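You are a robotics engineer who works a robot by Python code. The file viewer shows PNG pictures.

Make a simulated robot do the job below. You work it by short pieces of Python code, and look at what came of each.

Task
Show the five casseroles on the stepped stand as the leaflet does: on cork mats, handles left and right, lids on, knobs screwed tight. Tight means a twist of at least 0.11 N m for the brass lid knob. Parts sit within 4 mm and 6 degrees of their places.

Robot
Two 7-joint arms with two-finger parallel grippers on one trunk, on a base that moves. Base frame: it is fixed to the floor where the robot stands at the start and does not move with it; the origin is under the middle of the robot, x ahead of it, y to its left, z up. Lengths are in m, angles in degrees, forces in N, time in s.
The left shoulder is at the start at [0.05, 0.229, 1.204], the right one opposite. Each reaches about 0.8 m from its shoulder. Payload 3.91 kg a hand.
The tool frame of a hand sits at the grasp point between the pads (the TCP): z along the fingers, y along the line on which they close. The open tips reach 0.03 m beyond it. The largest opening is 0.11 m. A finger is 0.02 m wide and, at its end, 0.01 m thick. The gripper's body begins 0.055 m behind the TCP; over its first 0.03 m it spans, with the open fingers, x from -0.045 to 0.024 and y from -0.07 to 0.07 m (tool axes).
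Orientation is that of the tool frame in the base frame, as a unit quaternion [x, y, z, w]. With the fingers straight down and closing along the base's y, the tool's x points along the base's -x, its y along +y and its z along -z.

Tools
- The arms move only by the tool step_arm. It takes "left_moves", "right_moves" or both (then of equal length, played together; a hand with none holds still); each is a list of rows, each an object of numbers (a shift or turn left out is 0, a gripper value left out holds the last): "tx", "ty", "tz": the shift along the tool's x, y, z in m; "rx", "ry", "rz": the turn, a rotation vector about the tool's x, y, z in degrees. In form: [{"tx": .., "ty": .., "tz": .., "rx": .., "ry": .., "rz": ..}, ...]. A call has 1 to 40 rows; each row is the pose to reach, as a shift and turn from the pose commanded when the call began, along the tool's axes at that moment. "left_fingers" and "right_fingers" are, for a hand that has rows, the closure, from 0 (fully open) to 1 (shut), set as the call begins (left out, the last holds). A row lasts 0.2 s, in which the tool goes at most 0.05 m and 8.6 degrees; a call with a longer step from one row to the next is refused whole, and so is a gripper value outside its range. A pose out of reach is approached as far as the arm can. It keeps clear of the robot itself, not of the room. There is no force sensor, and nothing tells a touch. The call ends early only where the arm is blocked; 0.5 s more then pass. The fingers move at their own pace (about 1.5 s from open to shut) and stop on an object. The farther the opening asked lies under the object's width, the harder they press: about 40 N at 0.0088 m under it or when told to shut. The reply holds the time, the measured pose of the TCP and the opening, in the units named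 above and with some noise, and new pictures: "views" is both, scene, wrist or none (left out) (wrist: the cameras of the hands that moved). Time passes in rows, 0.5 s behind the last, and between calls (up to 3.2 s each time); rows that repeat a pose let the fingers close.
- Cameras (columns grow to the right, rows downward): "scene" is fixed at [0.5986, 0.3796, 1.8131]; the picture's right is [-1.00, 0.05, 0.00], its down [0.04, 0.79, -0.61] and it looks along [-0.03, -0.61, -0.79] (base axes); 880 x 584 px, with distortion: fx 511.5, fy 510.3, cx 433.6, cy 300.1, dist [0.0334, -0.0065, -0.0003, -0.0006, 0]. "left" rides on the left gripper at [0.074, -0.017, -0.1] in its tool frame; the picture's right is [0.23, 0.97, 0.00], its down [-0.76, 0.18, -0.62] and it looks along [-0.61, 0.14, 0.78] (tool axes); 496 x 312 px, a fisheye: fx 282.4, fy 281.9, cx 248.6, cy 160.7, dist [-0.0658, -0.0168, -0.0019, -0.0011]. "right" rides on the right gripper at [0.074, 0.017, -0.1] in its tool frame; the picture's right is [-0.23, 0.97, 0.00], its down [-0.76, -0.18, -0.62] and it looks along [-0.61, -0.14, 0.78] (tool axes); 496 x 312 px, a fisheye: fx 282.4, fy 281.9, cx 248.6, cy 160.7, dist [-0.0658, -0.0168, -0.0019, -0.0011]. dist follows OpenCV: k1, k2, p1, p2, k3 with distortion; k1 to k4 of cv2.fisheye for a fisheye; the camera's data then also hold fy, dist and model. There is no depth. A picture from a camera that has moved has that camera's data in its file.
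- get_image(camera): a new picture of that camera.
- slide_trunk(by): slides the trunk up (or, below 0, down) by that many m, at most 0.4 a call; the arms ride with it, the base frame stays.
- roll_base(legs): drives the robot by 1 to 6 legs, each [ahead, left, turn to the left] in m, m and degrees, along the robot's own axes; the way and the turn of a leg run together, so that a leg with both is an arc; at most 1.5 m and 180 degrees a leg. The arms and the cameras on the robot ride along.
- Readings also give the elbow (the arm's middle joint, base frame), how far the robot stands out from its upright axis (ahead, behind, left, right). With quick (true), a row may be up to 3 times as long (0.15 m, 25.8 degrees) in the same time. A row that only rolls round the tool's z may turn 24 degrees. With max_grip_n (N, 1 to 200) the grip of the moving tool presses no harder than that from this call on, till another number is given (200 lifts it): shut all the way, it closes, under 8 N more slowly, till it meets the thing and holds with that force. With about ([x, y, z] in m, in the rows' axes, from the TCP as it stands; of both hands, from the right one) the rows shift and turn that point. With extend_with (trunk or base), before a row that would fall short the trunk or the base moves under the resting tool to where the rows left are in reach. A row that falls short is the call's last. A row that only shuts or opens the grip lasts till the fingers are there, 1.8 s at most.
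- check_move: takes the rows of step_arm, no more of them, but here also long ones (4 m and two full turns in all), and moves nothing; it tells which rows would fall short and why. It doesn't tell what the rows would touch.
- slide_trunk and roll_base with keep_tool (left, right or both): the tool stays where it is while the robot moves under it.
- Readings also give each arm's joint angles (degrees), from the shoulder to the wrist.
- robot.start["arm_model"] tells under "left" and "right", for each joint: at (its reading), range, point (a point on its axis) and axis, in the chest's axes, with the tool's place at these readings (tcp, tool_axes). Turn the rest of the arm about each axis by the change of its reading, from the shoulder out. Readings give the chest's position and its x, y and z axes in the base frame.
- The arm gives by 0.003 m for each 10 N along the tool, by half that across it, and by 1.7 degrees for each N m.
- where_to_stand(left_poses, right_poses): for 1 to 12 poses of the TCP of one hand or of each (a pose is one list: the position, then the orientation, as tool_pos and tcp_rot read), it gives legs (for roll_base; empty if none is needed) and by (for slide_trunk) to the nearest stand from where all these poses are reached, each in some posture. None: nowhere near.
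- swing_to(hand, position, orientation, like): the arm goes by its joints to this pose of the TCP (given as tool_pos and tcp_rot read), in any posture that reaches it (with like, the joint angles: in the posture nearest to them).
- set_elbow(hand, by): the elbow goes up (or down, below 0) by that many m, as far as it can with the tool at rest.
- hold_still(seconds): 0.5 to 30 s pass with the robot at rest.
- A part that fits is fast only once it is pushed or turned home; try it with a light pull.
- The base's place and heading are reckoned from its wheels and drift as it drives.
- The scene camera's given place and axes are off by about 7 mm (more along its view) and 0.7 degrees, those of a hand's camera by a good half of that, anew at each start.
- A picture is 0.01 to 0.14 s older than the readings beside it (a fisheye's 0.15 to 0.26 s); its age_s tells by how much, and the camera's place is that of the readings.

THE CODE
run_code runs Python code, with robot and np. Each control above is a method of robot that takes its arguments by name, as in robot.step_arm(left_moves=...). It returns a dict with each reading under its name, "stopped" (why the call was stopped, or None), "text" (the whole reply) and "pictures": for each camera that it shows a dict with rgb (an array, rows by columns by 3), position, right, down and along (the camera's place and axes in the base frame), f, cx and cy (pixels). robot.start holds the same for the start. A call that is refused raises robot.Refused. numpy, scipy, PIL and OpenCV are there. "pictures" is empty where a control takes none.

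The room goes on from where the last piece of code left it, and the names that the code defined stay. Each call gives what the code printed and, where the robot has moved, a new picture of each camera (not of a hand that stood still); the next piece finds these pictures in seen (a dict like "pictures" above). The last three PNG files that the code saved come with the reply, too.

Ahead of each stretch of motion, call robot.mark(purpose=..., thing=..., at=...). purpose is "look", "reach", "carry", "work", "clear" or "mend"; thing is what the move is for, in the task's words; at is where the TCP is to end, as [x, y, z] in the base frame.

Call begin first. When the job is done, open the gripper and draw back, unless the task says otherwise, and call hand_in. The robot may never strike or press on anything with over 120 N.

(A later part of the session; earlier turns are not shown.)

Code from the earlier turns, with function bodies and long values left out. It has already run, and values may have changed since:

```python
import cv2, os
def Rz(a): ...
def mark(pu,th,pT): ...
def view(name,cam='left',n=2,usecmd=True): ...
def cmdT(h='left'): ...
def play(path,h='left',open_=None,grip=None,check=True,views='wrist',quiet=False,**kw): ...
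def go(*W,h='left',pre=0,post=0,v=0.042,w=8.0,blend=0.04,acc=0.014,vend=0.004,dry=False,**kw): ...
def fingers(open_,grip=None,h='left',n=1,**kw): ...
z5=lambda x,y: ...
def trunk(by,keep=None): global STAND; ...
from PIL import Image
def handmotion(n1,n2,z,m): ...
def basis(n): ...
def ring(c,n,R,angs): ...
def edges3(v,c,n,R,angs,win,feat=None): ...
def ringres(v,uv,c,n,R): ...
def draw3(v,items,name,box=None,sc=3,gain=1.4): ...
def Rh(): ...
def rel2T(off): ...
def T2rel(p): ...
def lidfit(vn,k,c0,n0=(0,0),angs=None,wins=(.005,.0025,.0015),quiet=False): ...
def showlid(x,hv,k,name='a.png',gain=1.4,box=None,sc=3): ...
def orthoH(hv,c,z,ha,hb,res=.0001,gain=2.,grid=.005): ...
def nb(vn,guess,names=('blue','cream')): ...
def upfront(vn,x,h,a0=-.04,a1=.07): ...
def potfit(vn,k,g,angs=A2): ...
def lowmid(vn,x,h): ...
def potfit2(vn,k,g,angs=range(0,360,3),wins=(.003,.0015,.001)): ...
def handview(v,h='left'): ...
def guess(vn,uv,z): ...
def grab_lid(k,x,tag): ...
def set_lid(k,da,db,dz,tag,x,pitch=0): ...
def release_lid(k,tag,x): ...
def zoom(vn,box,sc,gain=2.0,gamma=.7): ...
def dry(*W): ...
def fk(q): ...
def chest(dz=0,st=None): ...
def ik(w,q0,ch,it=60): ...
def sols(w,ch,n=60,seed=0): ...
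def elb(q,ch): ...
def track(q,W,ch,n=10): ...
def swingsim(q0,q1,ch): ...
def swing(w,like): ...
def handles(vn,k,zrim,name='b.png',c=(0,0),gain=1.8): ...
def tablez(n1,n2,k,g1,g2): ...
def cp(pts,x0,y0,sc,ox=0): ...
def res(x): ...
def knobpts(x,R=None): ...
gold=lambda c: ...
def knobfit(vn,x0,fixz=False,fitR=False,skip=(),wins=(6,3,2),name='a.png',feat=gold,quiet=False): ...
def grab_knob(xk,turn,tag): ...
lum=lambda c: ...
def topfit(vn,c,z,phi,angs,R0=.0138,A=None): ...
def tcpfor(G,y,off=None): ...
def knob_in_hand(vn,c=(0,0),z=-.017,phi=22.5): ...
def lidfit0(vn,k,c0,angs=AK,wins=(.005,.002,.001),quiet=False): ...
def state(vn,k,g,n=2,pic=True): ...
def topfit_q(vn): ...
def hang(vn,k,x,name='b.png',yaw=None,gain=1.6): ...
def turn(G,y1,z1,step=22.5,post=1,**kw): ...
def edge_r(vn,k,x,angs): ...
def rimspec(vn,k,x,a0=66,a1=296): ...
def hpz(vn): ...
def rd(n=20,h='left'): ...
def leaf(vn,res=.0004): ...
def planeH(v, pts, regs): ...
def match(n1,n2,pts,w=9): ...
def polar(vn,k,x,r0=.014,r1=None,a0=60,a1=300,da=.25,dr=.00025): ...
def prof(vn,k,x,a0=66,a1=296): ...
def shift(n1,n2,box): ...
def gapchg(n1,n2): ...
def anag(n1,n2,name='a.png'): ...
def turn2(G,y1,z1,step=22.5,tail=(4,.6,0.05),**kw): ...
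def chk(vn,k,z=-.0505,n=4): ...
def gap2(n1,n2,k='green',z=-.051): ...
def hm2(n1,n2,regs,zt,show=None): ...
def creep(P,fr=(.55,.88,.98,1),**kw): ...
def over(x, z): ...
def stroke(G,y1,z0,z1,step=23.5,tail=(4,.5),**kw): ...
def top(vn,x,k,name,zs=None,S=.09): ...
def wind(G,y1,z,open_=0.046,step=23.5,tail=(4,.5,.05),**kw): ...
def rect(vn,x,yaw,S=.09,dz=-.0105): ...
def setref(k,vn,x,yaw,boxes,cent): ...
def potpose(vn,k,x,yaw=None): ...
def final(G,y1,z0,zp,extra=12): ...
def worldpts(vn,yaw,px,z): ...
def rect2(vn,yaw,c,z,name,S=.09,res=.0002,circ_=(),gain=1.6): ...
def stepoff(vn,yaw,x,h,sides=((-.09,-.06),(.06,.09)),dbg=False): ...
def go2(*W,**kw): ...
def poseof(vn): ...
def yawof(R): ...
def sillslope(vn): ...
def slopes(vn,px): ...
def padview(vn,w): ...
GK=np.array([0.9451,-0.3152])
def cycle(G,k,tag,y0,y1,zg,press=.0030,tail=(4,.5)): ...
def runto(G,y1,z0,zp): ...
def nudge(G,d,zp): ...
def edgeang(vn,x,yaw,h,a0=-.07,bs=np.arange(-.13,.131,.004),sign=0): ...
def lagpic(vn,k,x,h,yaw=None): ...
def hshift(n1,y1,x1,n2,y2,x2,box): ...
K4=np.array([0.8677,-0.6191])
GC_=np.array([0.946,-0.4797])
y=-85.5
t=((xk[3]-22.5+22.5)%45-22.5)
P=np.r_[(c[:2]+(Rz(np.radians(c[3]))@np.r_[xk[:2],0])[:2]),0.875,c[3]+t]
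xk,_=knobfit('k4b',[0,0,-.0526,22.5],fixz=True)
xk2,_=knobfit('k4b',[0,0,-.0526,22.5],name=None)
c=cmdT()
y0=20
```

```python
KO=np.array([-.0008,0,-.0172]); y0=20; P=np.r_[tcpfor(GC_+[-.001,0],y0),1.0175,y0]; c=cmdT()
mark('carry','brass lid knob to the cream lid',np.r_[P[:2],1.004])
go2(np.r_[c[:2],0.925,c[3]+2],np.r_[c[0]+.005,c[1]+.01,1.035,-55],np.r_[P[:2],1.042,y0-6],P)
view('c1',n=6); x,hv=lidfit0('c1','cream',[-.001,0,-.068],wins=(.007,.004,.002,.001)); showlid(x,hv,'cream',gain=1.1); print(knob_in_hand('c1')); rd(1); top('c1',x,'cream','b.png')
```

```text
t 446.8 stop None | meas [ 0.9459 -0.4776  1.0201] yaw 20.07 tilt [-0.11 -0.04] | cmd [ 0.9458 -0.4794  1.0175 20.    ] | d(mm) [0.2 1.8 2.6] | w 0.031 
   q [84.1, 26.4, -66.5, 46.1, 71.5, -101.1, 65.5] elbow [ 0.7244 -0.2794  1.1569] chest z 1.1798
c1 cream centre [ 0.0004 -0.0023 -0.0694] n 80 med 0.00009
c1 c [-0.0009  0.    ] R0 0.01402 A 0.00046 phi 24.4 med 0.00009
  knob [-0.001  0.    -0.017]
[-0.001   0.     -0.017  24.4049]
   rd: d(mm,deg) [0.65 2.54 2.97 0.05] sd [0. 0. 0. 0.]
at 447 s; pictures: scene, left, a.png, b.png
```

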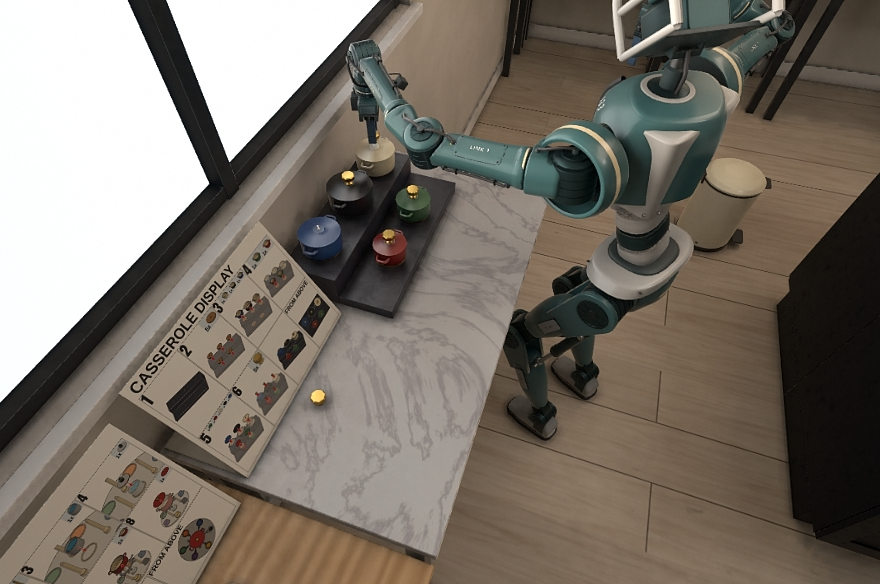

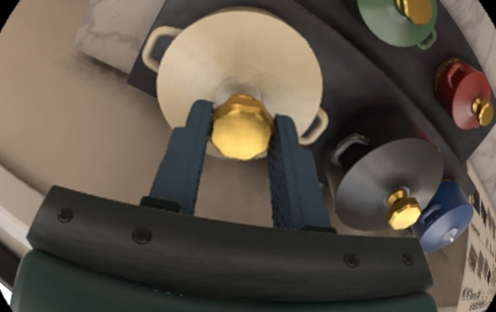

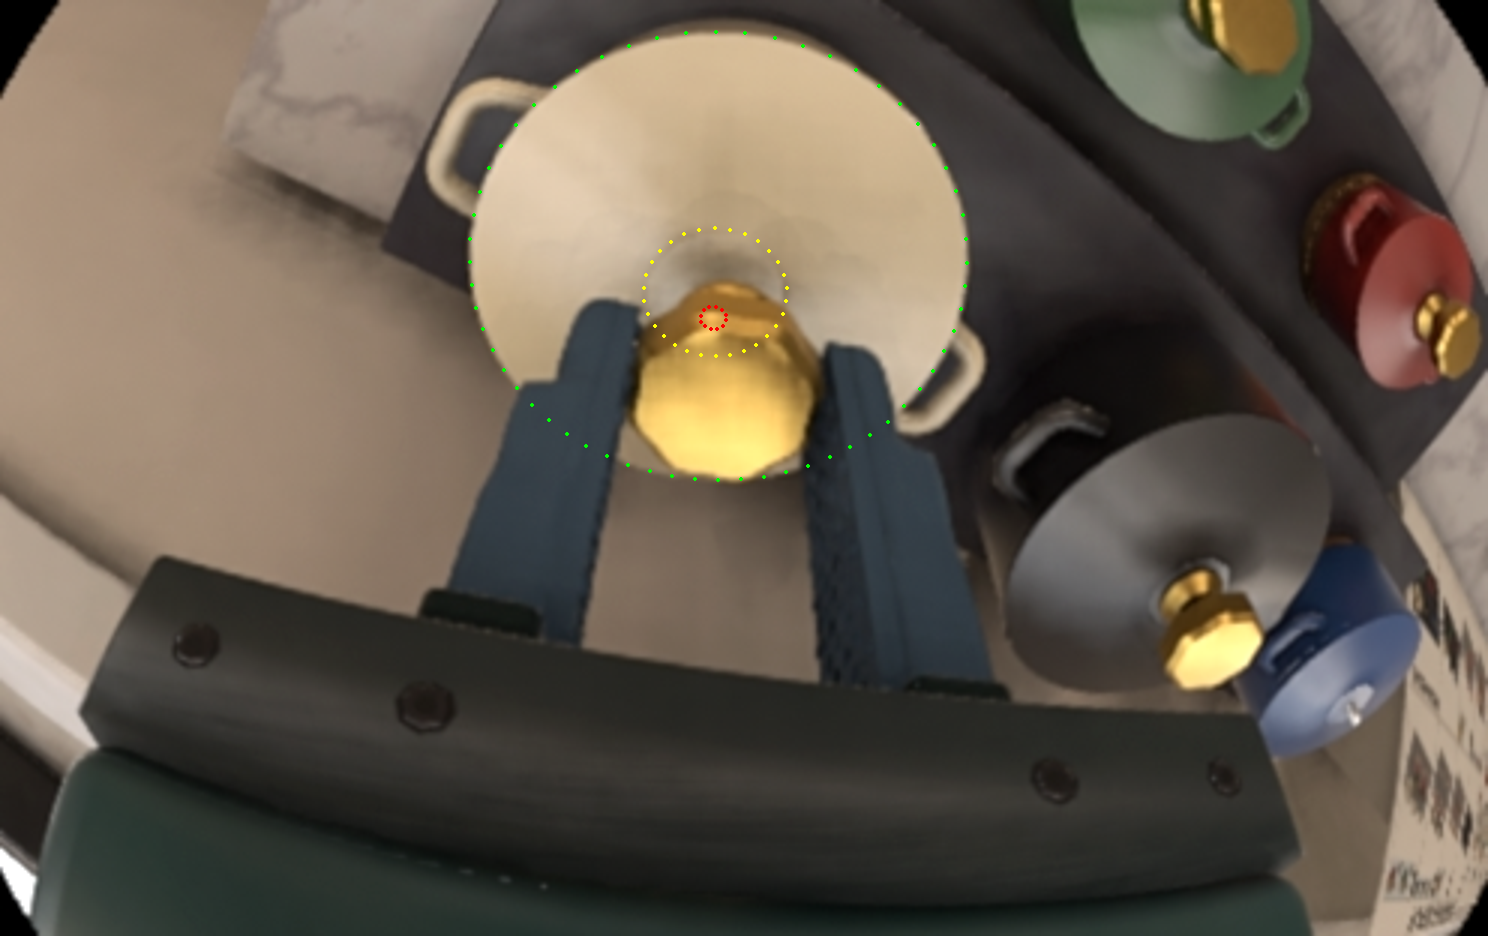

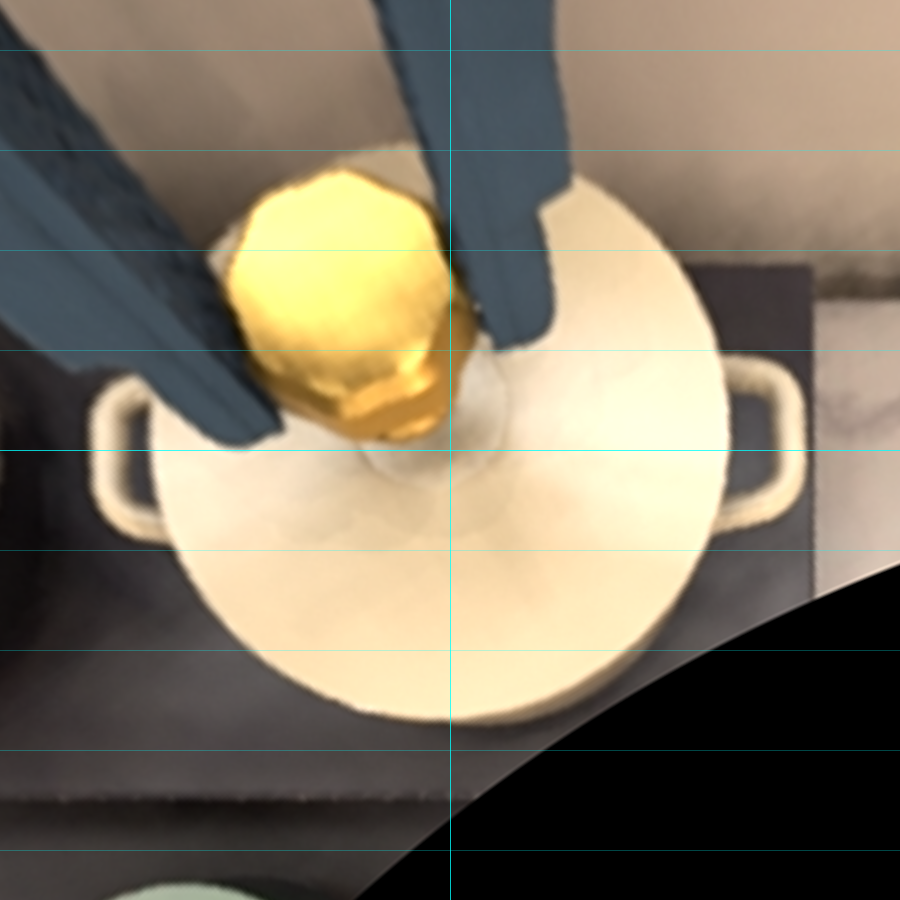

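```python
KO=np.array([-.0013,0,-.017]); setref('cream','c1',x,20,[(82,395,145,550),(735,348,815,540)],[(104,458),(790,442)])
creep(over(x,1.0118))
view('c2',n=6); x,hv=lidfit0('c2','cream',[-.001,0,-.063],wins=(.005,.002,.001)); rd(1)
```

```text
t 447.8 stop None | meas [ 0.9469 -0.4788  1.0152] yaw 19.95 tilt [0. 0.] | cmd [ 0.9482 -0.481   1.0118 20.    ] | d(mm) [-1.3  2.2  3.4] | w 0.031 
   q [83.8, 25.8, -66.5, 45.0, 71.1, -100.3, 64.9] elbow [ 0.7242 -0.2843  1.1583] chest z 1.1799
c2 cream centre [-0.0013 -0.0002 -0.0644] n 79 med 0.00006
   rd: d(mm,deg) [-0.74  2.39  2.94  0.12] sd [0. 0. 0. 0.]
at 448 s; pictures: scene, left
```

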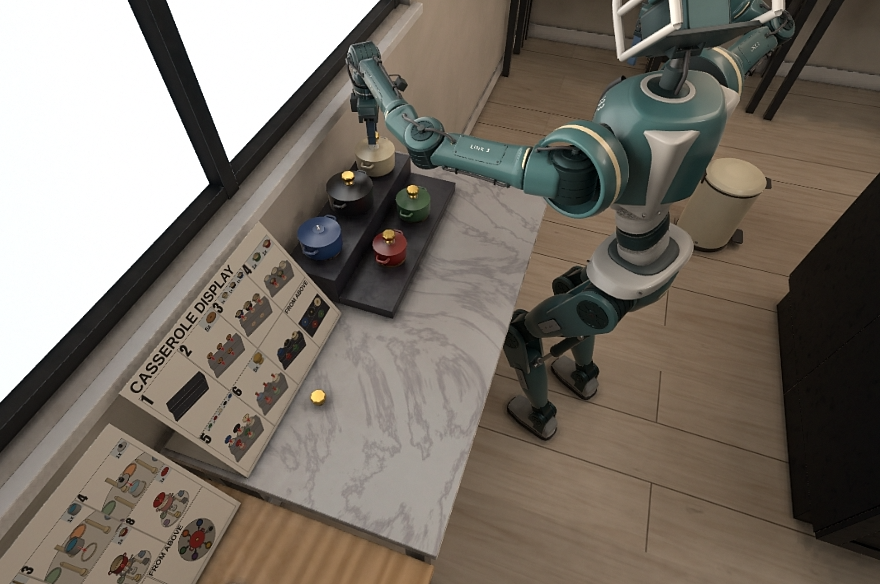

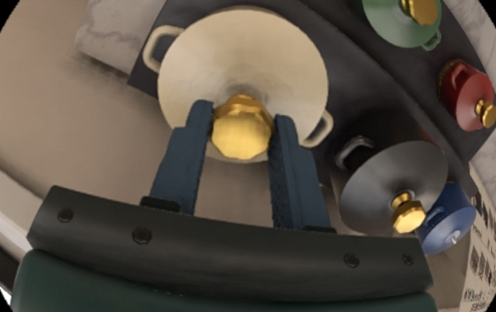

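```python
P=over(x,0.9997)
play(np.array([np.r_[P[:2],z,P[3],0] for z in (1.0096,1.0068,1.0040,1.0014,1.0000,0.9997)]))
x=state('c3','cream',[-.001,0,-.055],n=6,pic=False); rd(1); potpose('c3','cream',x); lagpic('c3','cream',x,.065)
```

```text
t 449.1 stop None | meas [ 0.9492 -0.4791  1.0046] yaw 20.07 tilt [-0.04  0.11] | cmd [ 0.9483 -0.4812  0.9997 20.    ] | d(mm) [0.9 2.1 4.9] | w 0.031 
   q [83.1, 25.3, -66.6, 43.7, 70.6, -99.3, 64.3] elbow [ 0.725  -0.2865  1.154 ] chest z 1.1799
c3 yaw 20 lid [ -1.    0.2 -55.1] knob [ -1.  -0. -17.] phi 24.1 | knob top above lid edge 38.2
   rd: d(mm,deg) [1.75 2.39 5.4  0.09] sd [0. 0. 0. 0.]
   pot angle 1.3  centre from lid (mm) [-1.4  0.5] lid [ 0.9473 -0.4814] pot [ 0.9459 -0.4809] q [0.99 0.99]
   picture turned by (back, front edge): -0.18 n12 | -0.00 n27 edges at [ 0.0678 -0.0726]
at 449 s; pictures: scene, left
```

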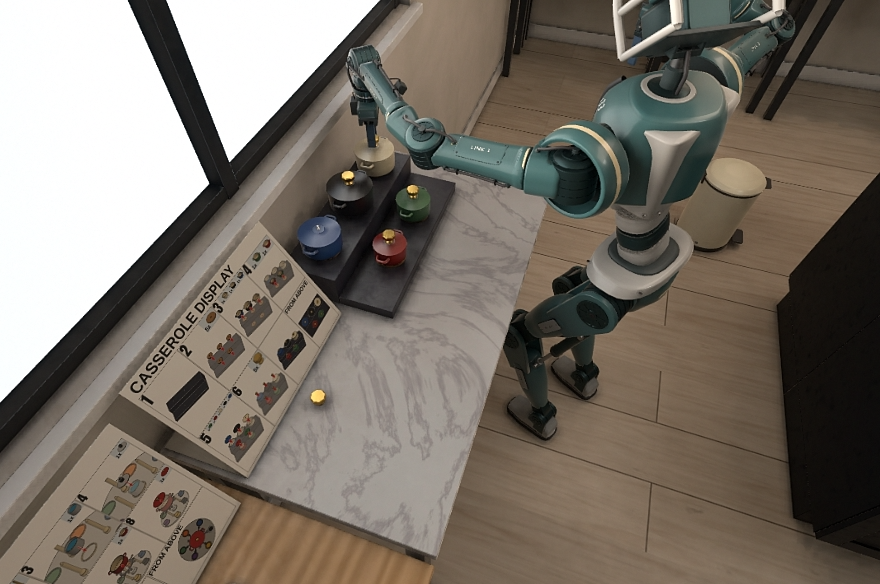

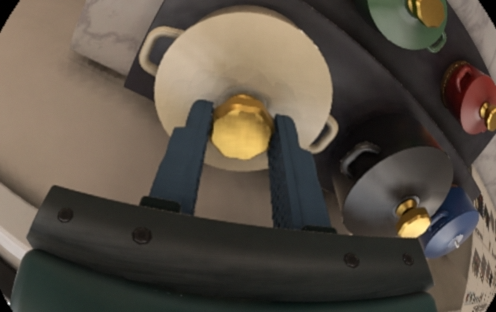

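```python
GC_=np.array([0.9447,-0.4813]); KO=np.array([-.0021,0,-.017]); print(np.round(tcpfor(GC_,20),4))
mark('work','brass lid knob on the cream lid',np.r_[GC_,0.998])
stroke(GC_,-195,0.9993,0.9987,step=22.5,tail=(4,.5))
view('c4',n=4); x,hv=lidfit0('c4','cream',[-.001,0,-.054],wins=(.005,.002,.001)); top('c4',x,'cream','a.png'); potpose('c4','cream',x); lagpic('c4','cream',x,.065)
```

```text
[ 0.9467 -0.4806]
t 452.1 stop None | meas [ 0.943  -0.4778  1.0047] yaw 165.10 tilt [0.23 0.02] | cmd [   0.9427   -0.4808    0.9987 -195.    ] | d(mm) [0.4 3.  6. ] | w 0.031 
   q [86.3, 27.8, -76.8, 47.2, 79.6, -96.1, -147.7] elbow [ 0.7227 -0.2749  1.1643] chest z 1.1782
c4 cream centre [-0.0009  0.0002 -0.0545] n 78 med 0.00008
   pot angle 0.9  centre from lid (mm) [-0.5 -0.5] lid [ 0.9435 -0.4812] pot [ 0.943  -0.4817] q [0.96 0.51]
   picture turned by (back, front edge): 0.61 n4 | 0.05 n14 edges at [ 0.0711 -0.0702]
at 452 s; pictures: scene, left, a.png
```

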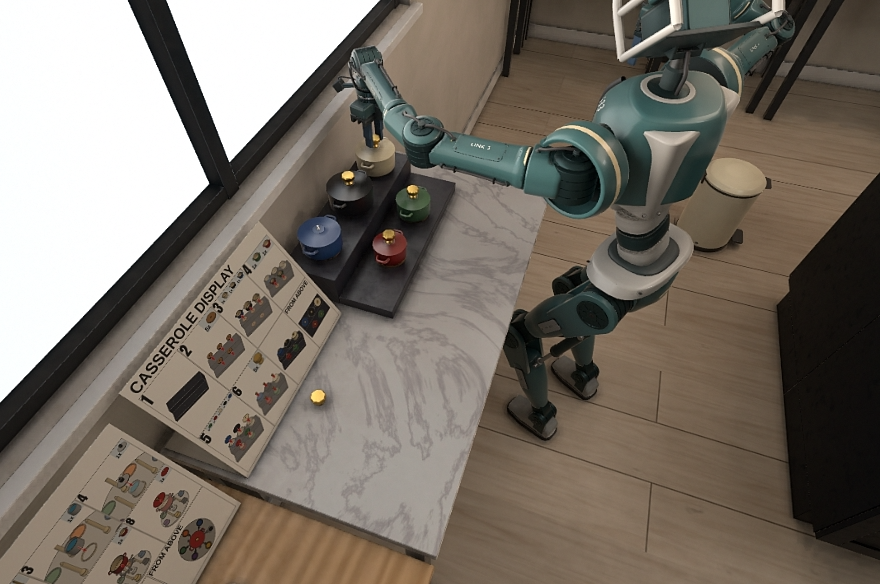

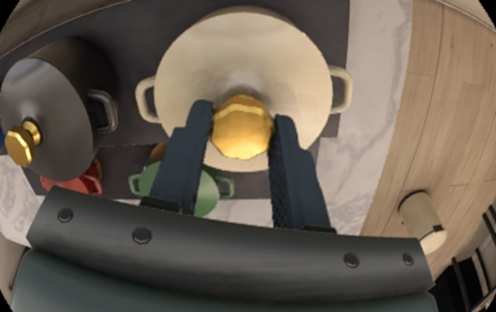

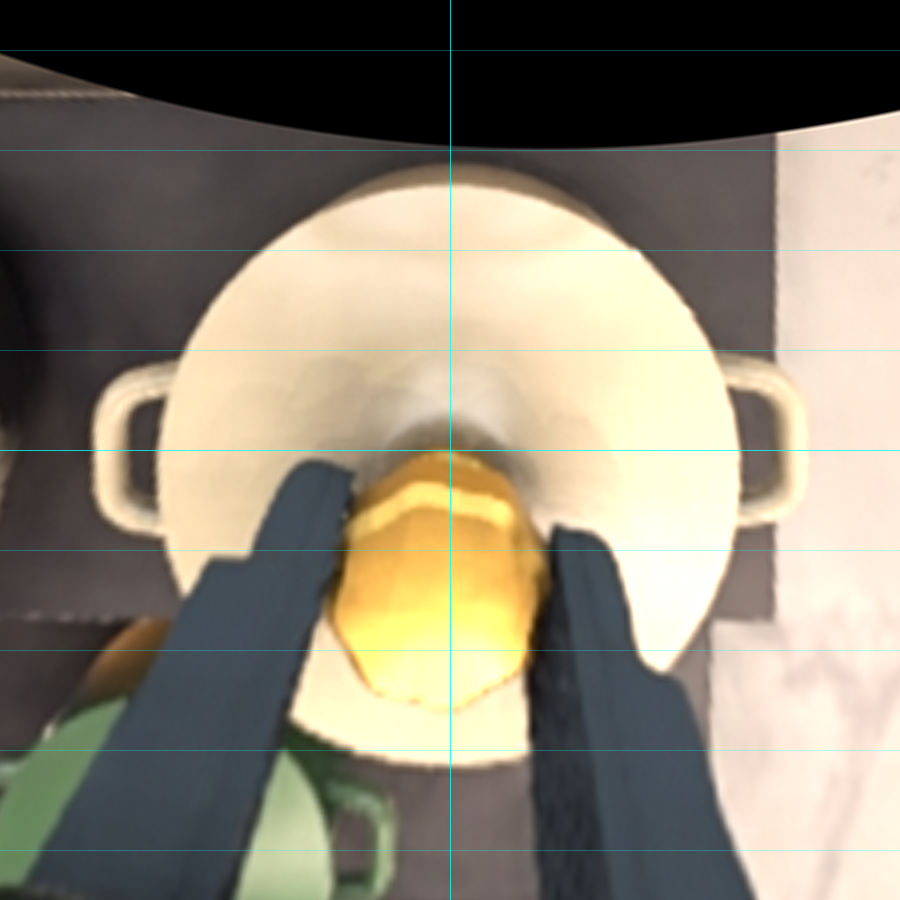

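```python
setref('cream','c4',x,-195,[(84,355,150,545),(748,345,818,535)],[(110,449),(791,440)])
KO=np.array([0,0,-.0165]); tot=215
for tag,zg in (('c5',1.0016),('c6',1.0007),('c7',0.9998)):
    x,(a,pc)=cycle(GC_,'cream',tag,120,-195,zg); tot+=315; lagpic(tag,'cream',x,.065)
    if a<-3: break
print(tot); top(tag,x,'cream','a.png'); gap2('c4','c5','cream',-.054); gap2('c5','c6','cream',-.053); gap2('c6','c7','cream',-.053)
```

```text
t 456.8 stop None | meas [ 0.9447 -0.4794  1.0027] yaw 119.92 tilt [0.18 0.18] | cmd [  0.9447  -0.4813   1.0016 120.    ] | d(mm) [0.  1.9 1.1] | w 0.0308 
   q [80.3, 25.3, -60.2, 46.5, 65.4, -101.8, 164.8] elbow [ 0.7224 -0.2834  1.1407] chest z 1.1785
c5a cream centre [ 0.0001  0.0002 -0.0533] n 79 med 0.00009
t 460.2 stop None | meas [ 0.9435 -0.4791  1.0031] yaw 165.10 tilt [-0.01  0.11] | cmd [   0.9447   -0.4813    0.9977 -195.    ] | d(mm) [-1.2  2.2  5.4] | w 0.0308 
   q [86.5, 27.3, -77.4, 46.1, 80.1, -95.8, -148.3] elbow [ 0.7246 -0.2756  1.166 ] chest z 1.1783
c5 cream centre [ 0.0002  0.0002 -0.0526] n 79 med 0.00009
   pot angle -0.8  centre from lid (mm) [ 1.4 -0.2] lid [ 0.9445 -0.4815] pot [ 0.9459 -0.4817] q [0.99 0.99]
   picture turned by (back, front edge): -1.59 n6 | -0.83 n17 edges at [ 0.0724 -0.0681]
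t 464.9 stop None | meas [ 0.9439 -0.4802  1.0046] yaw 119.85 tilt [-0.25 -0.04] | cmd [  0.9447  -0.4813   1.0007 120.    ] | d(mm) [-0.8  1.1  3.9] | w 0.0311 
   q [80.1, 24.8, -58.7, 45.6, 64.3, -102.4, 164.2] elbow [ 0.7231 -0.2866  1.1388] chest z 1.1781
c6a cream centre [ 0.0012  0.     -0.0538] n 79 med 0.00012
t 468.3 stop None | meas [ 0.9445 -0.4777  1.0026] yaw 165.10 tilt [ 0.35 -0.09] | cmd [   0.9447   -0.4813    0.9968 -195.    ] | d(mm) [-0.2  3.6  5.8] | w 0.0311 
   q [85.8, 27.5, -75.7, 46.7, 78.7, -96.1, -148.1] elbow [ 0.7244 -0.2726  1.165 ] chest z 1.1786
c6 cream centre [ 0.0012  0.     -0.053 ] n 76 med 0.00009
   pot angle -1.7  centre from lid (mm) [ 1.  -0.1] lid [ 0.9435 -0.481 ] pot [ 0.9445 -0.4811] q [0.99 0.97]
   picture turned by (back, front edge): -2.15 n7 | -1.24 n13 edges at [ 0.0705 -0.068 ]
t 472.8 stop None | meas [ 0.9452 -0.4787  1.0017] yaw 120.25 tilt [-0.14 -0.07] | cmd [  0.9447  -0.4813   0.9998 120.    ] | d(mm) [0.5 2.6 1.9] | w 0.0309 
   q [80.1, 25.2, -59.9, 46.1, 65.3, -101.8, 164.9] elbow [ 0.7211 -0.2831  1.1414] chest z 1.179
c7a cream centre [ 0.0006 -0.0001 -0.0518] n 76 med 0.00011
t 476.2 stop None | meas [ 0.9441 -0.4793  1.001 ] yaw 164.85 tilt [-0.2  -0.36] | cmd [   0.9447   -0.4813    0.9959 -195.    ] | d(mm) [-0.6  2.   5.1] | w 0.0309 
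   q [86.3, 27.6, -77.5, 46.3, 80.5, -95.4, -148.5] elbow [ 0.7267 -0.2754  1.1626] chest z 1.1789
c7 cream centre [ 0.0006 -0.0001 -0.0511] n 76 med 0.00010
   pot angle -1.4  centre from lid (mm) [ 1.1 -0.2] lid [ 0.9441 -0.4811] pot [ 0.9452 -0.4813] q [0.99 0.96]
   picture turned by (back, front edge): -1.53 n7 | -0.87 n15 edges at [ 0.0713 -0.0681]
1160
c4 -> c5 lid d [1.08 0.05 1.9 ] knob dz [-3.65  0.84 -2.33] closed 2.65
c5 -> c6 lid d [ 1.08 -0.18 -0.38] knob dz [-1.5  -1.18 -1.38] closed 0.89
c6 -> c7 lid d [-0.6  -0.09  1.85] knob dz [1.1  0.88 0.9 ] closed 0.96
at 476 s; pictures: scene, left, a.png
```

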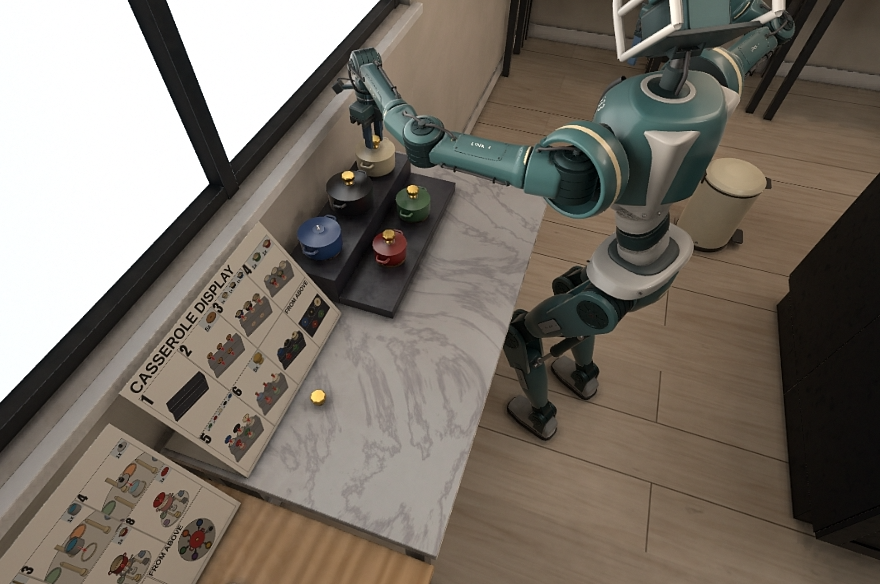

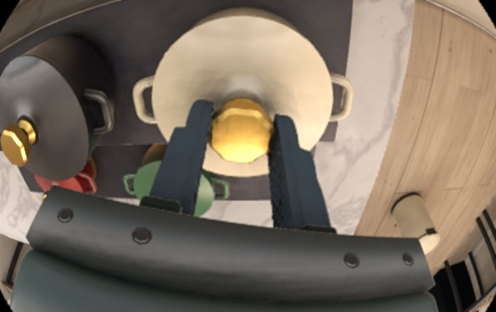

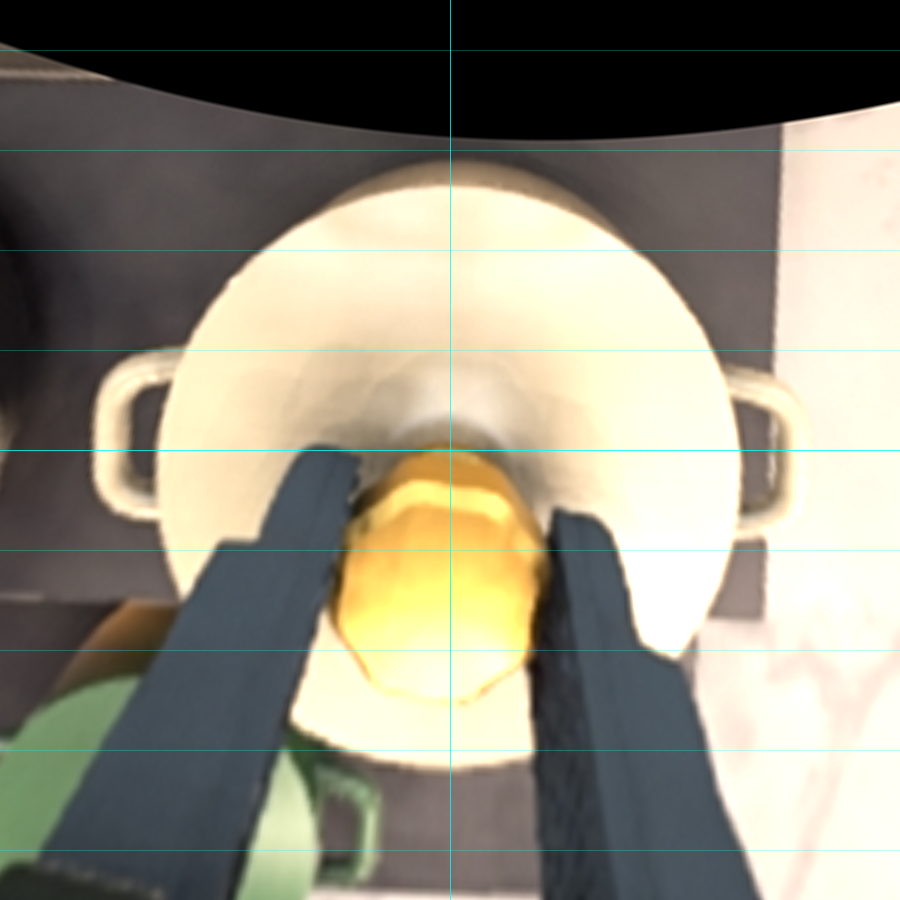

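```python
GC_=np.array([0.9452,-0.4813])
wind(GC_,120,0.9990,tail=(4,.3),quiet=True); fingers(0.0,200)
runto(GC_,-85,0.9960,0.9918)
view('c8',n=6); x8,hv=lidfit0('c8','cream',[0,0,-.051],wins=(.005,.002,.001)); rd(1); lagpic('c8','cream',x8,.065); top('c8',x8,'cream','a.png')
nudge(GC_,11.25,0.9918)
view('c9',n=6); x9,hv=lidfit0('c9','cream',[0,0,-.051],wins=(.005,.002,.001)); rd(1); lagpic('c9','cream',x9,.065); top('c9',x9,'cream','b.png')
```

```text
t 480.7 stop None | meas [ 0.9457 -0.4794  1.0011] yaw 120.01 tilt [-0.14 -0.07] | cmd [  0.9452  -0.4813   0.999  120.    ] | d(mm) [0.5 1.9 2.1] | w 0.0307 
   q [80.0, 25.0, -60.0, 45.7, 65.2, -101.4, 164.5] elbow [ 0.7232 -0.2866  1.1413] chest z 1.181
Traceback (most recent call last):
  File "code295", line 3, in <module>
    runto(GC_,-85,0.9960,0.9918)
    ~~~~~^^^^^^^^^^^^^^^^^^^^^^^
  File "code282", line 7, in runto
    return play(np.array(pth))
  File "code50", line 47, in play
    r=robot.step_arm(views=views,**a,**kw); LAST['r']=r
Refused: row 10 steps farther than a row can; nothing moved
at 481 s; pictures: scene, left
```

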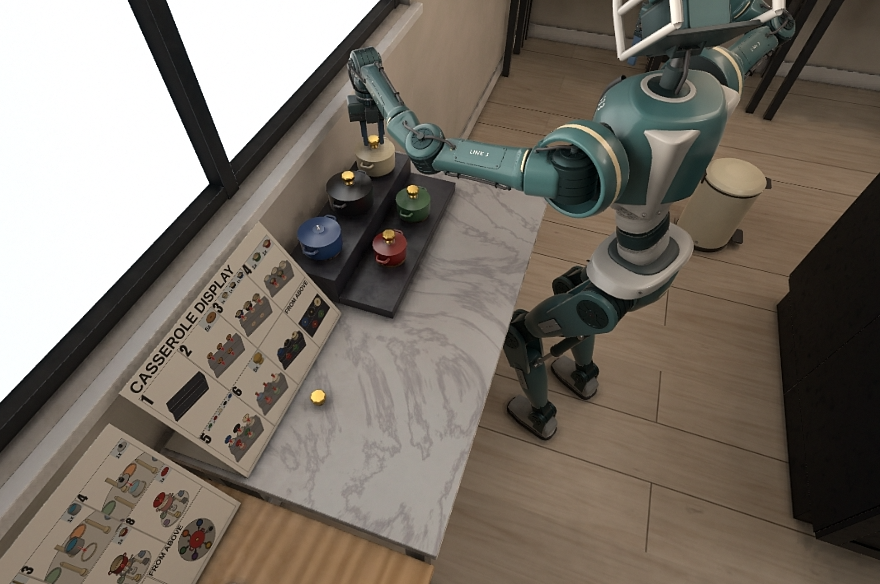

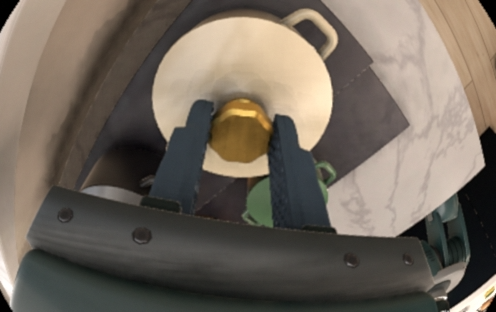

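```python
def runto(G,y1,z0,zp):
    c=cmdT(); D=c[3]-y1; n=int(np.ceil((D-6-13)/23.5)); ang=[6.]+[6+(D-19)*i/n for i in range(1,n+1)]
    pth=[np.r_[tcpfor(G,c[3]-a),z0,c[3]-a,0] for a in ang]
    for f,a in [(.5,5),(.9,1.2),(1,.15),(1,0)]: pth.append(np.r_[tcpfor(G,y1+a),z0+(zp-z0)*f,y1+a,0])
    return play(np.array(pth))
runto(GC_,-85,0.9960,0.9918)
view('c8',n=6); x8,hv=lidfit0('c8','cream',[0,0,-.051],wins=(.005,.002,.001)); rd(1); lagpic('c8','cream',x8,.065); top('c8',x8,'cream','a.png')
nudge(GC_,8,0.9918)
view('c9',n=6); x9,hv=lidfit0('c9','cream',[0,0,-.051],wins=(.005,.002,.001)); rd(1); lagpic('c9','cream',x9,.065); top('c9',x9,'cream','b.png')
```

```text
t 483.5 stop None | meas [ 0.9443 -0.4796  1.0009] yaw -84.80 tilt [ 0.1  -0.06] | cmd [  0.9452  -0.4813   0.9918 -85.    ] | d(mm) [-0.9  1.7  9.1] | w 0.0307 
   q [83.9, 26.9, -71.4, 46.2, 74.8, -97.4, -38.7] elbow [ 0.7241 -0.2795  1.1562] chest z 1.179
c8 cream centre [ 0.0014  0.0001 -0.0511] n 77 med 0.00009
   rd: d(mm,deg) [-0.77  1.92  9.33  0.36] sd [0. 0. 0. 0.]
   picture turned by (back, front edge): -0.19 n20 | -0.04 n14 edges at [ 0.0697 -0.0705]
t 484.5 stop None | meas [ 0.9443 -0.4799  1.0009] yaw -92.87 tilt [ 0.25 -0.04] | cmd [  0.9452  -0.4813   0.9918 -93.    ] | d(mm) [-0.9  1.4  9.1] | w 0.0307 
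   q [83.9, 26.9, -71.4, 46.3, 74.9, -97.4, -46.7] elbow [ 0.7241 -0.2795  1.1562] chest z 1.179
c9 cream centre [ 0.0014  0.0001 -0.0511] n 77 med 0.00009
   rd: d(mm,deg) [ 0.33  1.   10.5   0.26] sd [0. 0. 0. 0.]
   picture turned by (back, front edge): -1.49 n15 | -0.15 n12 edges at [ 0.0688 -0.0705]
at 485 s; pictures: scene, left, a.png, b.png
```

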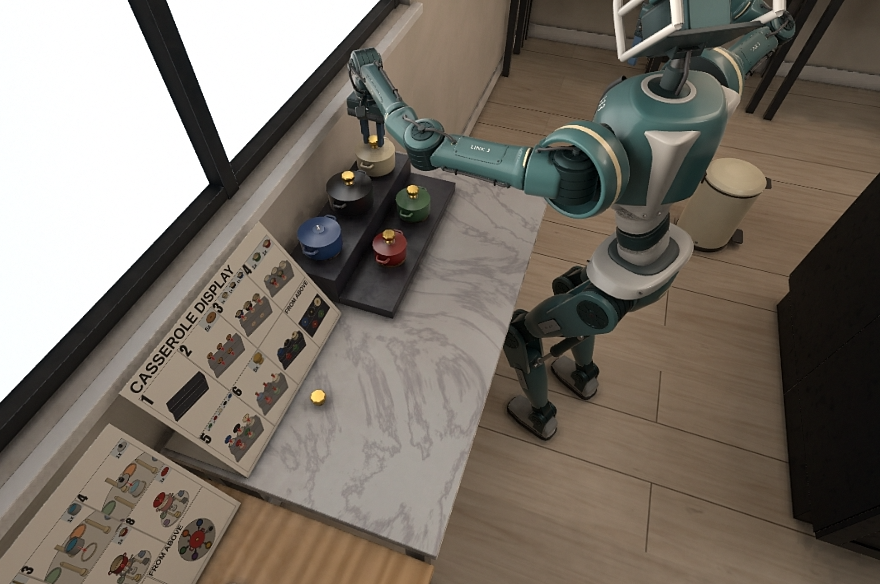

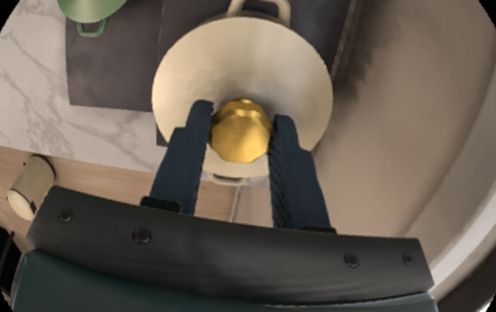

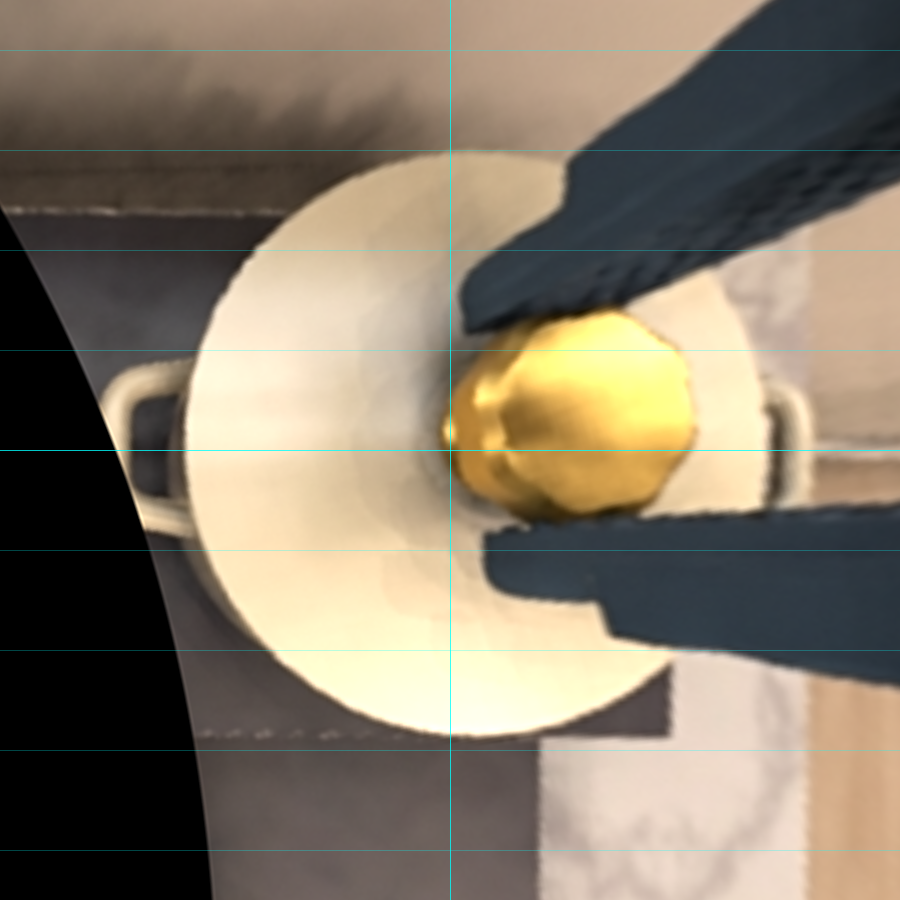

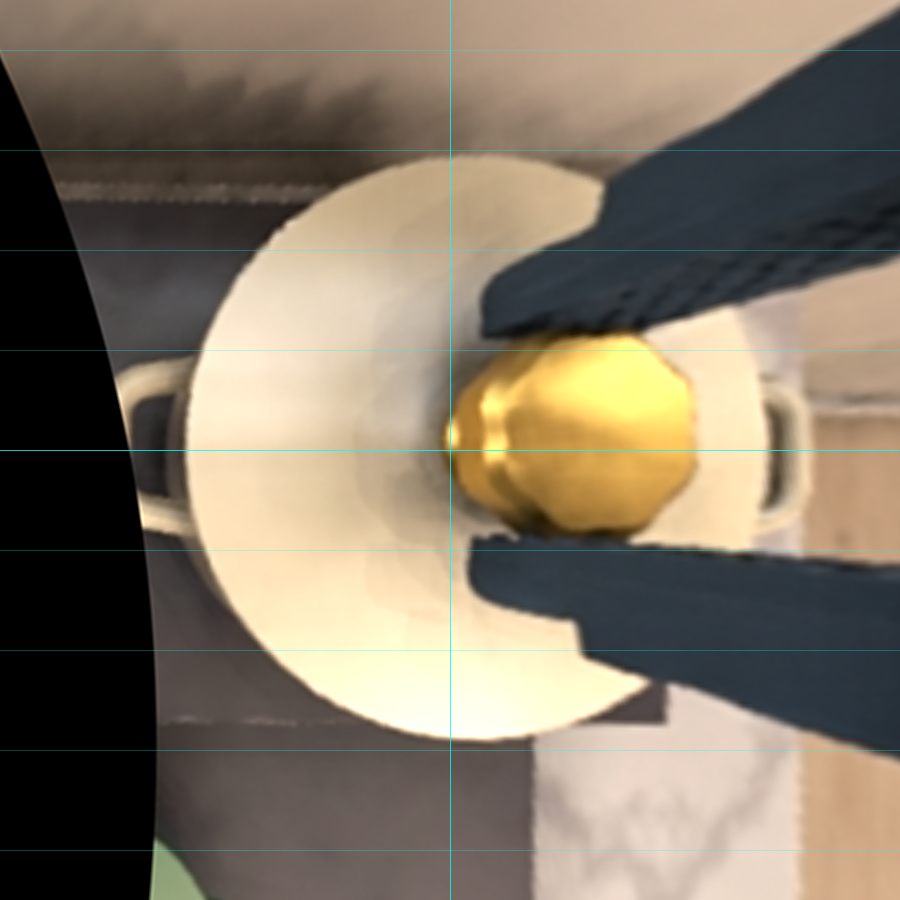

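```python
def subshift(a,b,box,rng=12):
    x0,y0,x1,y1=box; s=cv2.matchTemplate(b[y0-rng:y1+rng,x0-rng:x1+rng],a[y0:y1,x0:x1],cv2.TM_CCOEFF_NORMED); j,i=np.unravel_index(s.argmax(),s.shape)
    f=lambda m,c,p:(m-p)/(2*(m-2*c+p)); 
    dj=f(s[j-1,i],s[j,i],s[j+1,i]) if 0<j<s.shape[0]-1 else 0; di=f(s[j,i-1],s[j,i],s[j,i+1]) if 0<i<s.shape[1]-1 else 0
    return np.round([i+di-rng,j+dj-rng,s.max()],2)
a=rect('c8',x8,-85); b=rect('c9',x9,-93)
print('near top leg',subshift(a,b,(128,350,180,410)),'near bottom leg',subshift(a,b,(146,490,178,548)),'far top',subshift(a,b,(772,378,815,420)))
a2=rect('c8',x8,-85,S=.16,dz=-.065); b2=rect('c9',x9,-93,S=.16,dz=-.065)
Image.fromarray(np.clip(np.dstack([a2.mean(2),b2.mean(2),b2.mean(2)])*1.8,0,255).astype(np.uint8)).resize((1100,1100)).save('a.png')
Image.fromarray(np.clip(np.dstack([a.mean(2),b.mean(2),b.mean(2)])*1.4,0,255).astype(np.uint8)).save('b.png')
```

```text
near top leg [-0.92  0.78  0.98] near bottom leg [ 1.07 -0.04  0.99] far top [0.1  2.59 0.95]
at 485 s; pictures: a.png, b.png
```

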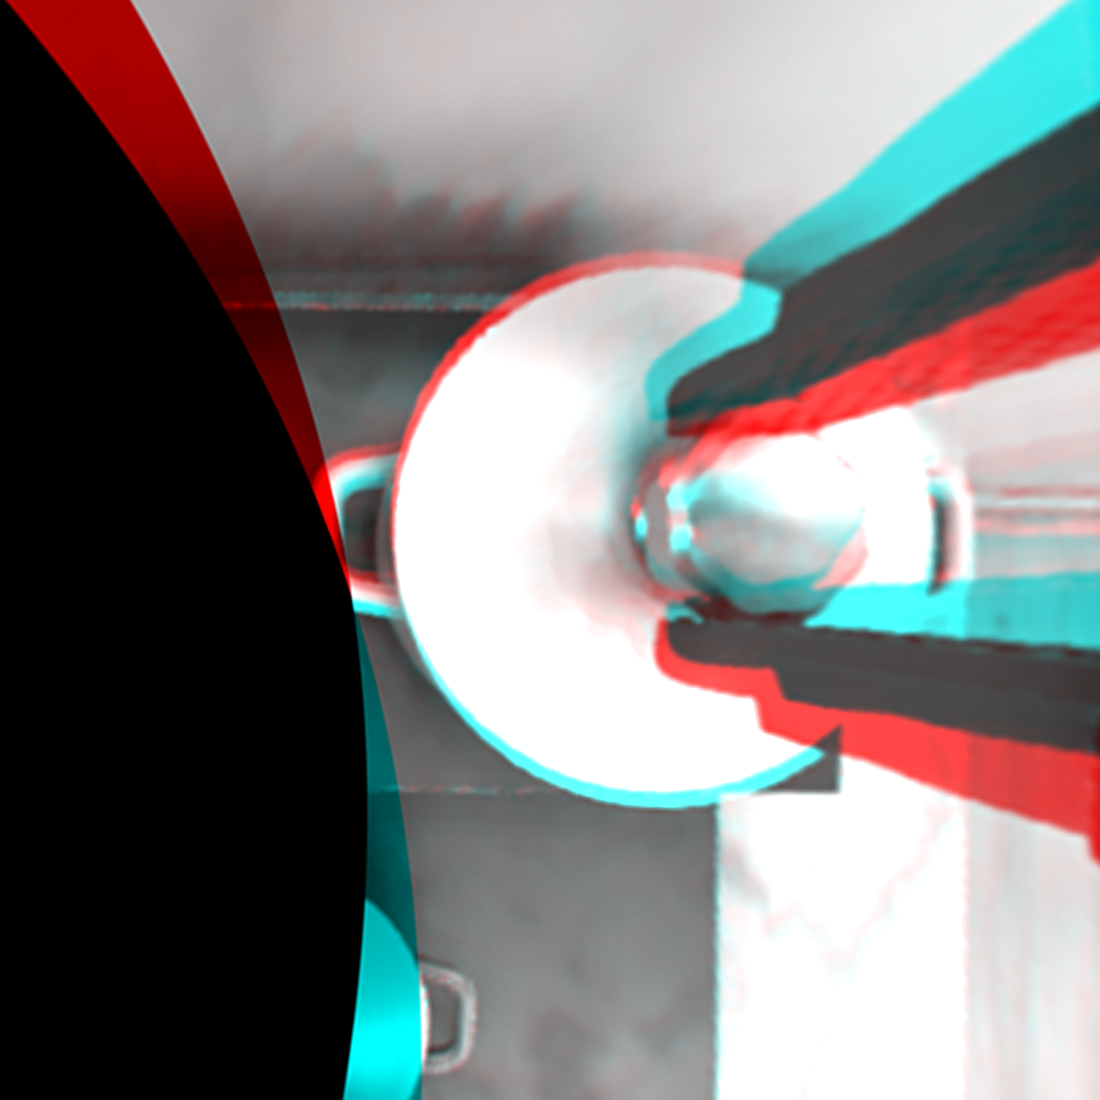

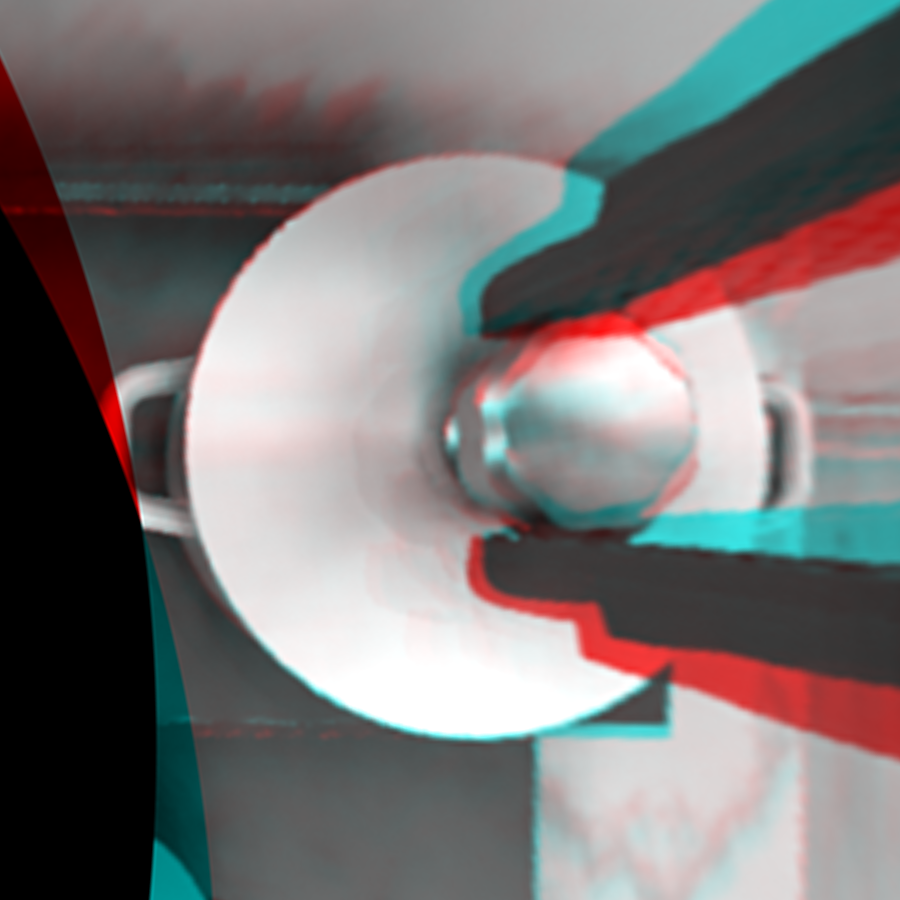

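```python
pth=[np.r_[GC_,z,y,0] for z,y in [(0.9950,-94),(0.9968,-101),(0.9968,-120),(0.9967,-140),(0.9967,-158),(0.9966,-174),(0.9966,-186),(0.9966,-192.5),(0.9966,-194.6),(0.9966,-194.95),(0.9966,-195)]]
play(np.array(pth))
view('c10',n=8); x,hv=lidfit0('c10','cream',[0,0,-.051],wins=(.005,.002,.001)); rd(1); lagpic('c10','cream',x,.065); potpose('c10','cream',x); top('c10',x,'cream','a.png'); gap2('c7','c10','cream',-.051); x10=x.copy()
```

```text
t 486.8 stop None | meas [ 0.9438 -0.4803  1.0001] yaw 164.99 tilt [-0.11 -0.12] | cmd [   0.9452   -0.4813    0.9966 -195.    ] | d(mm) [-1.4  1.   3.5] | w 0.0307 
   q [85.0, 27.1, -74.2, 46.0, 77.5, -96.5, -148.8] elbow [ 0.722  -0.2801  1.1623] chest z 1.1796
c10 cream centre [ 0.0014  0.0001 -0.0509] n 79 med 0.00008
   rd: d(mm,deg) [-1.97  0.85  5.48  0.08] sd [0. 0. 0. 0.]
   picture turned by (back, front edge): -0.29 n5 | 0.14 n17 edges at [ 0.0705 -0.069 ]
   pot angle -2.0  centre from lid (mm) [ 1.2 -0.4] lid [ 0.9439 -0.4811] pot [ 0.9451 -0.4815] q [0.99 0.99]
c7 -> c10 lid d [0.73 0.18 0.26] knob dz [-0.91 -0.58 -0.93] closed 1.01
at 487 s; pictures: scene, left, a.png
```

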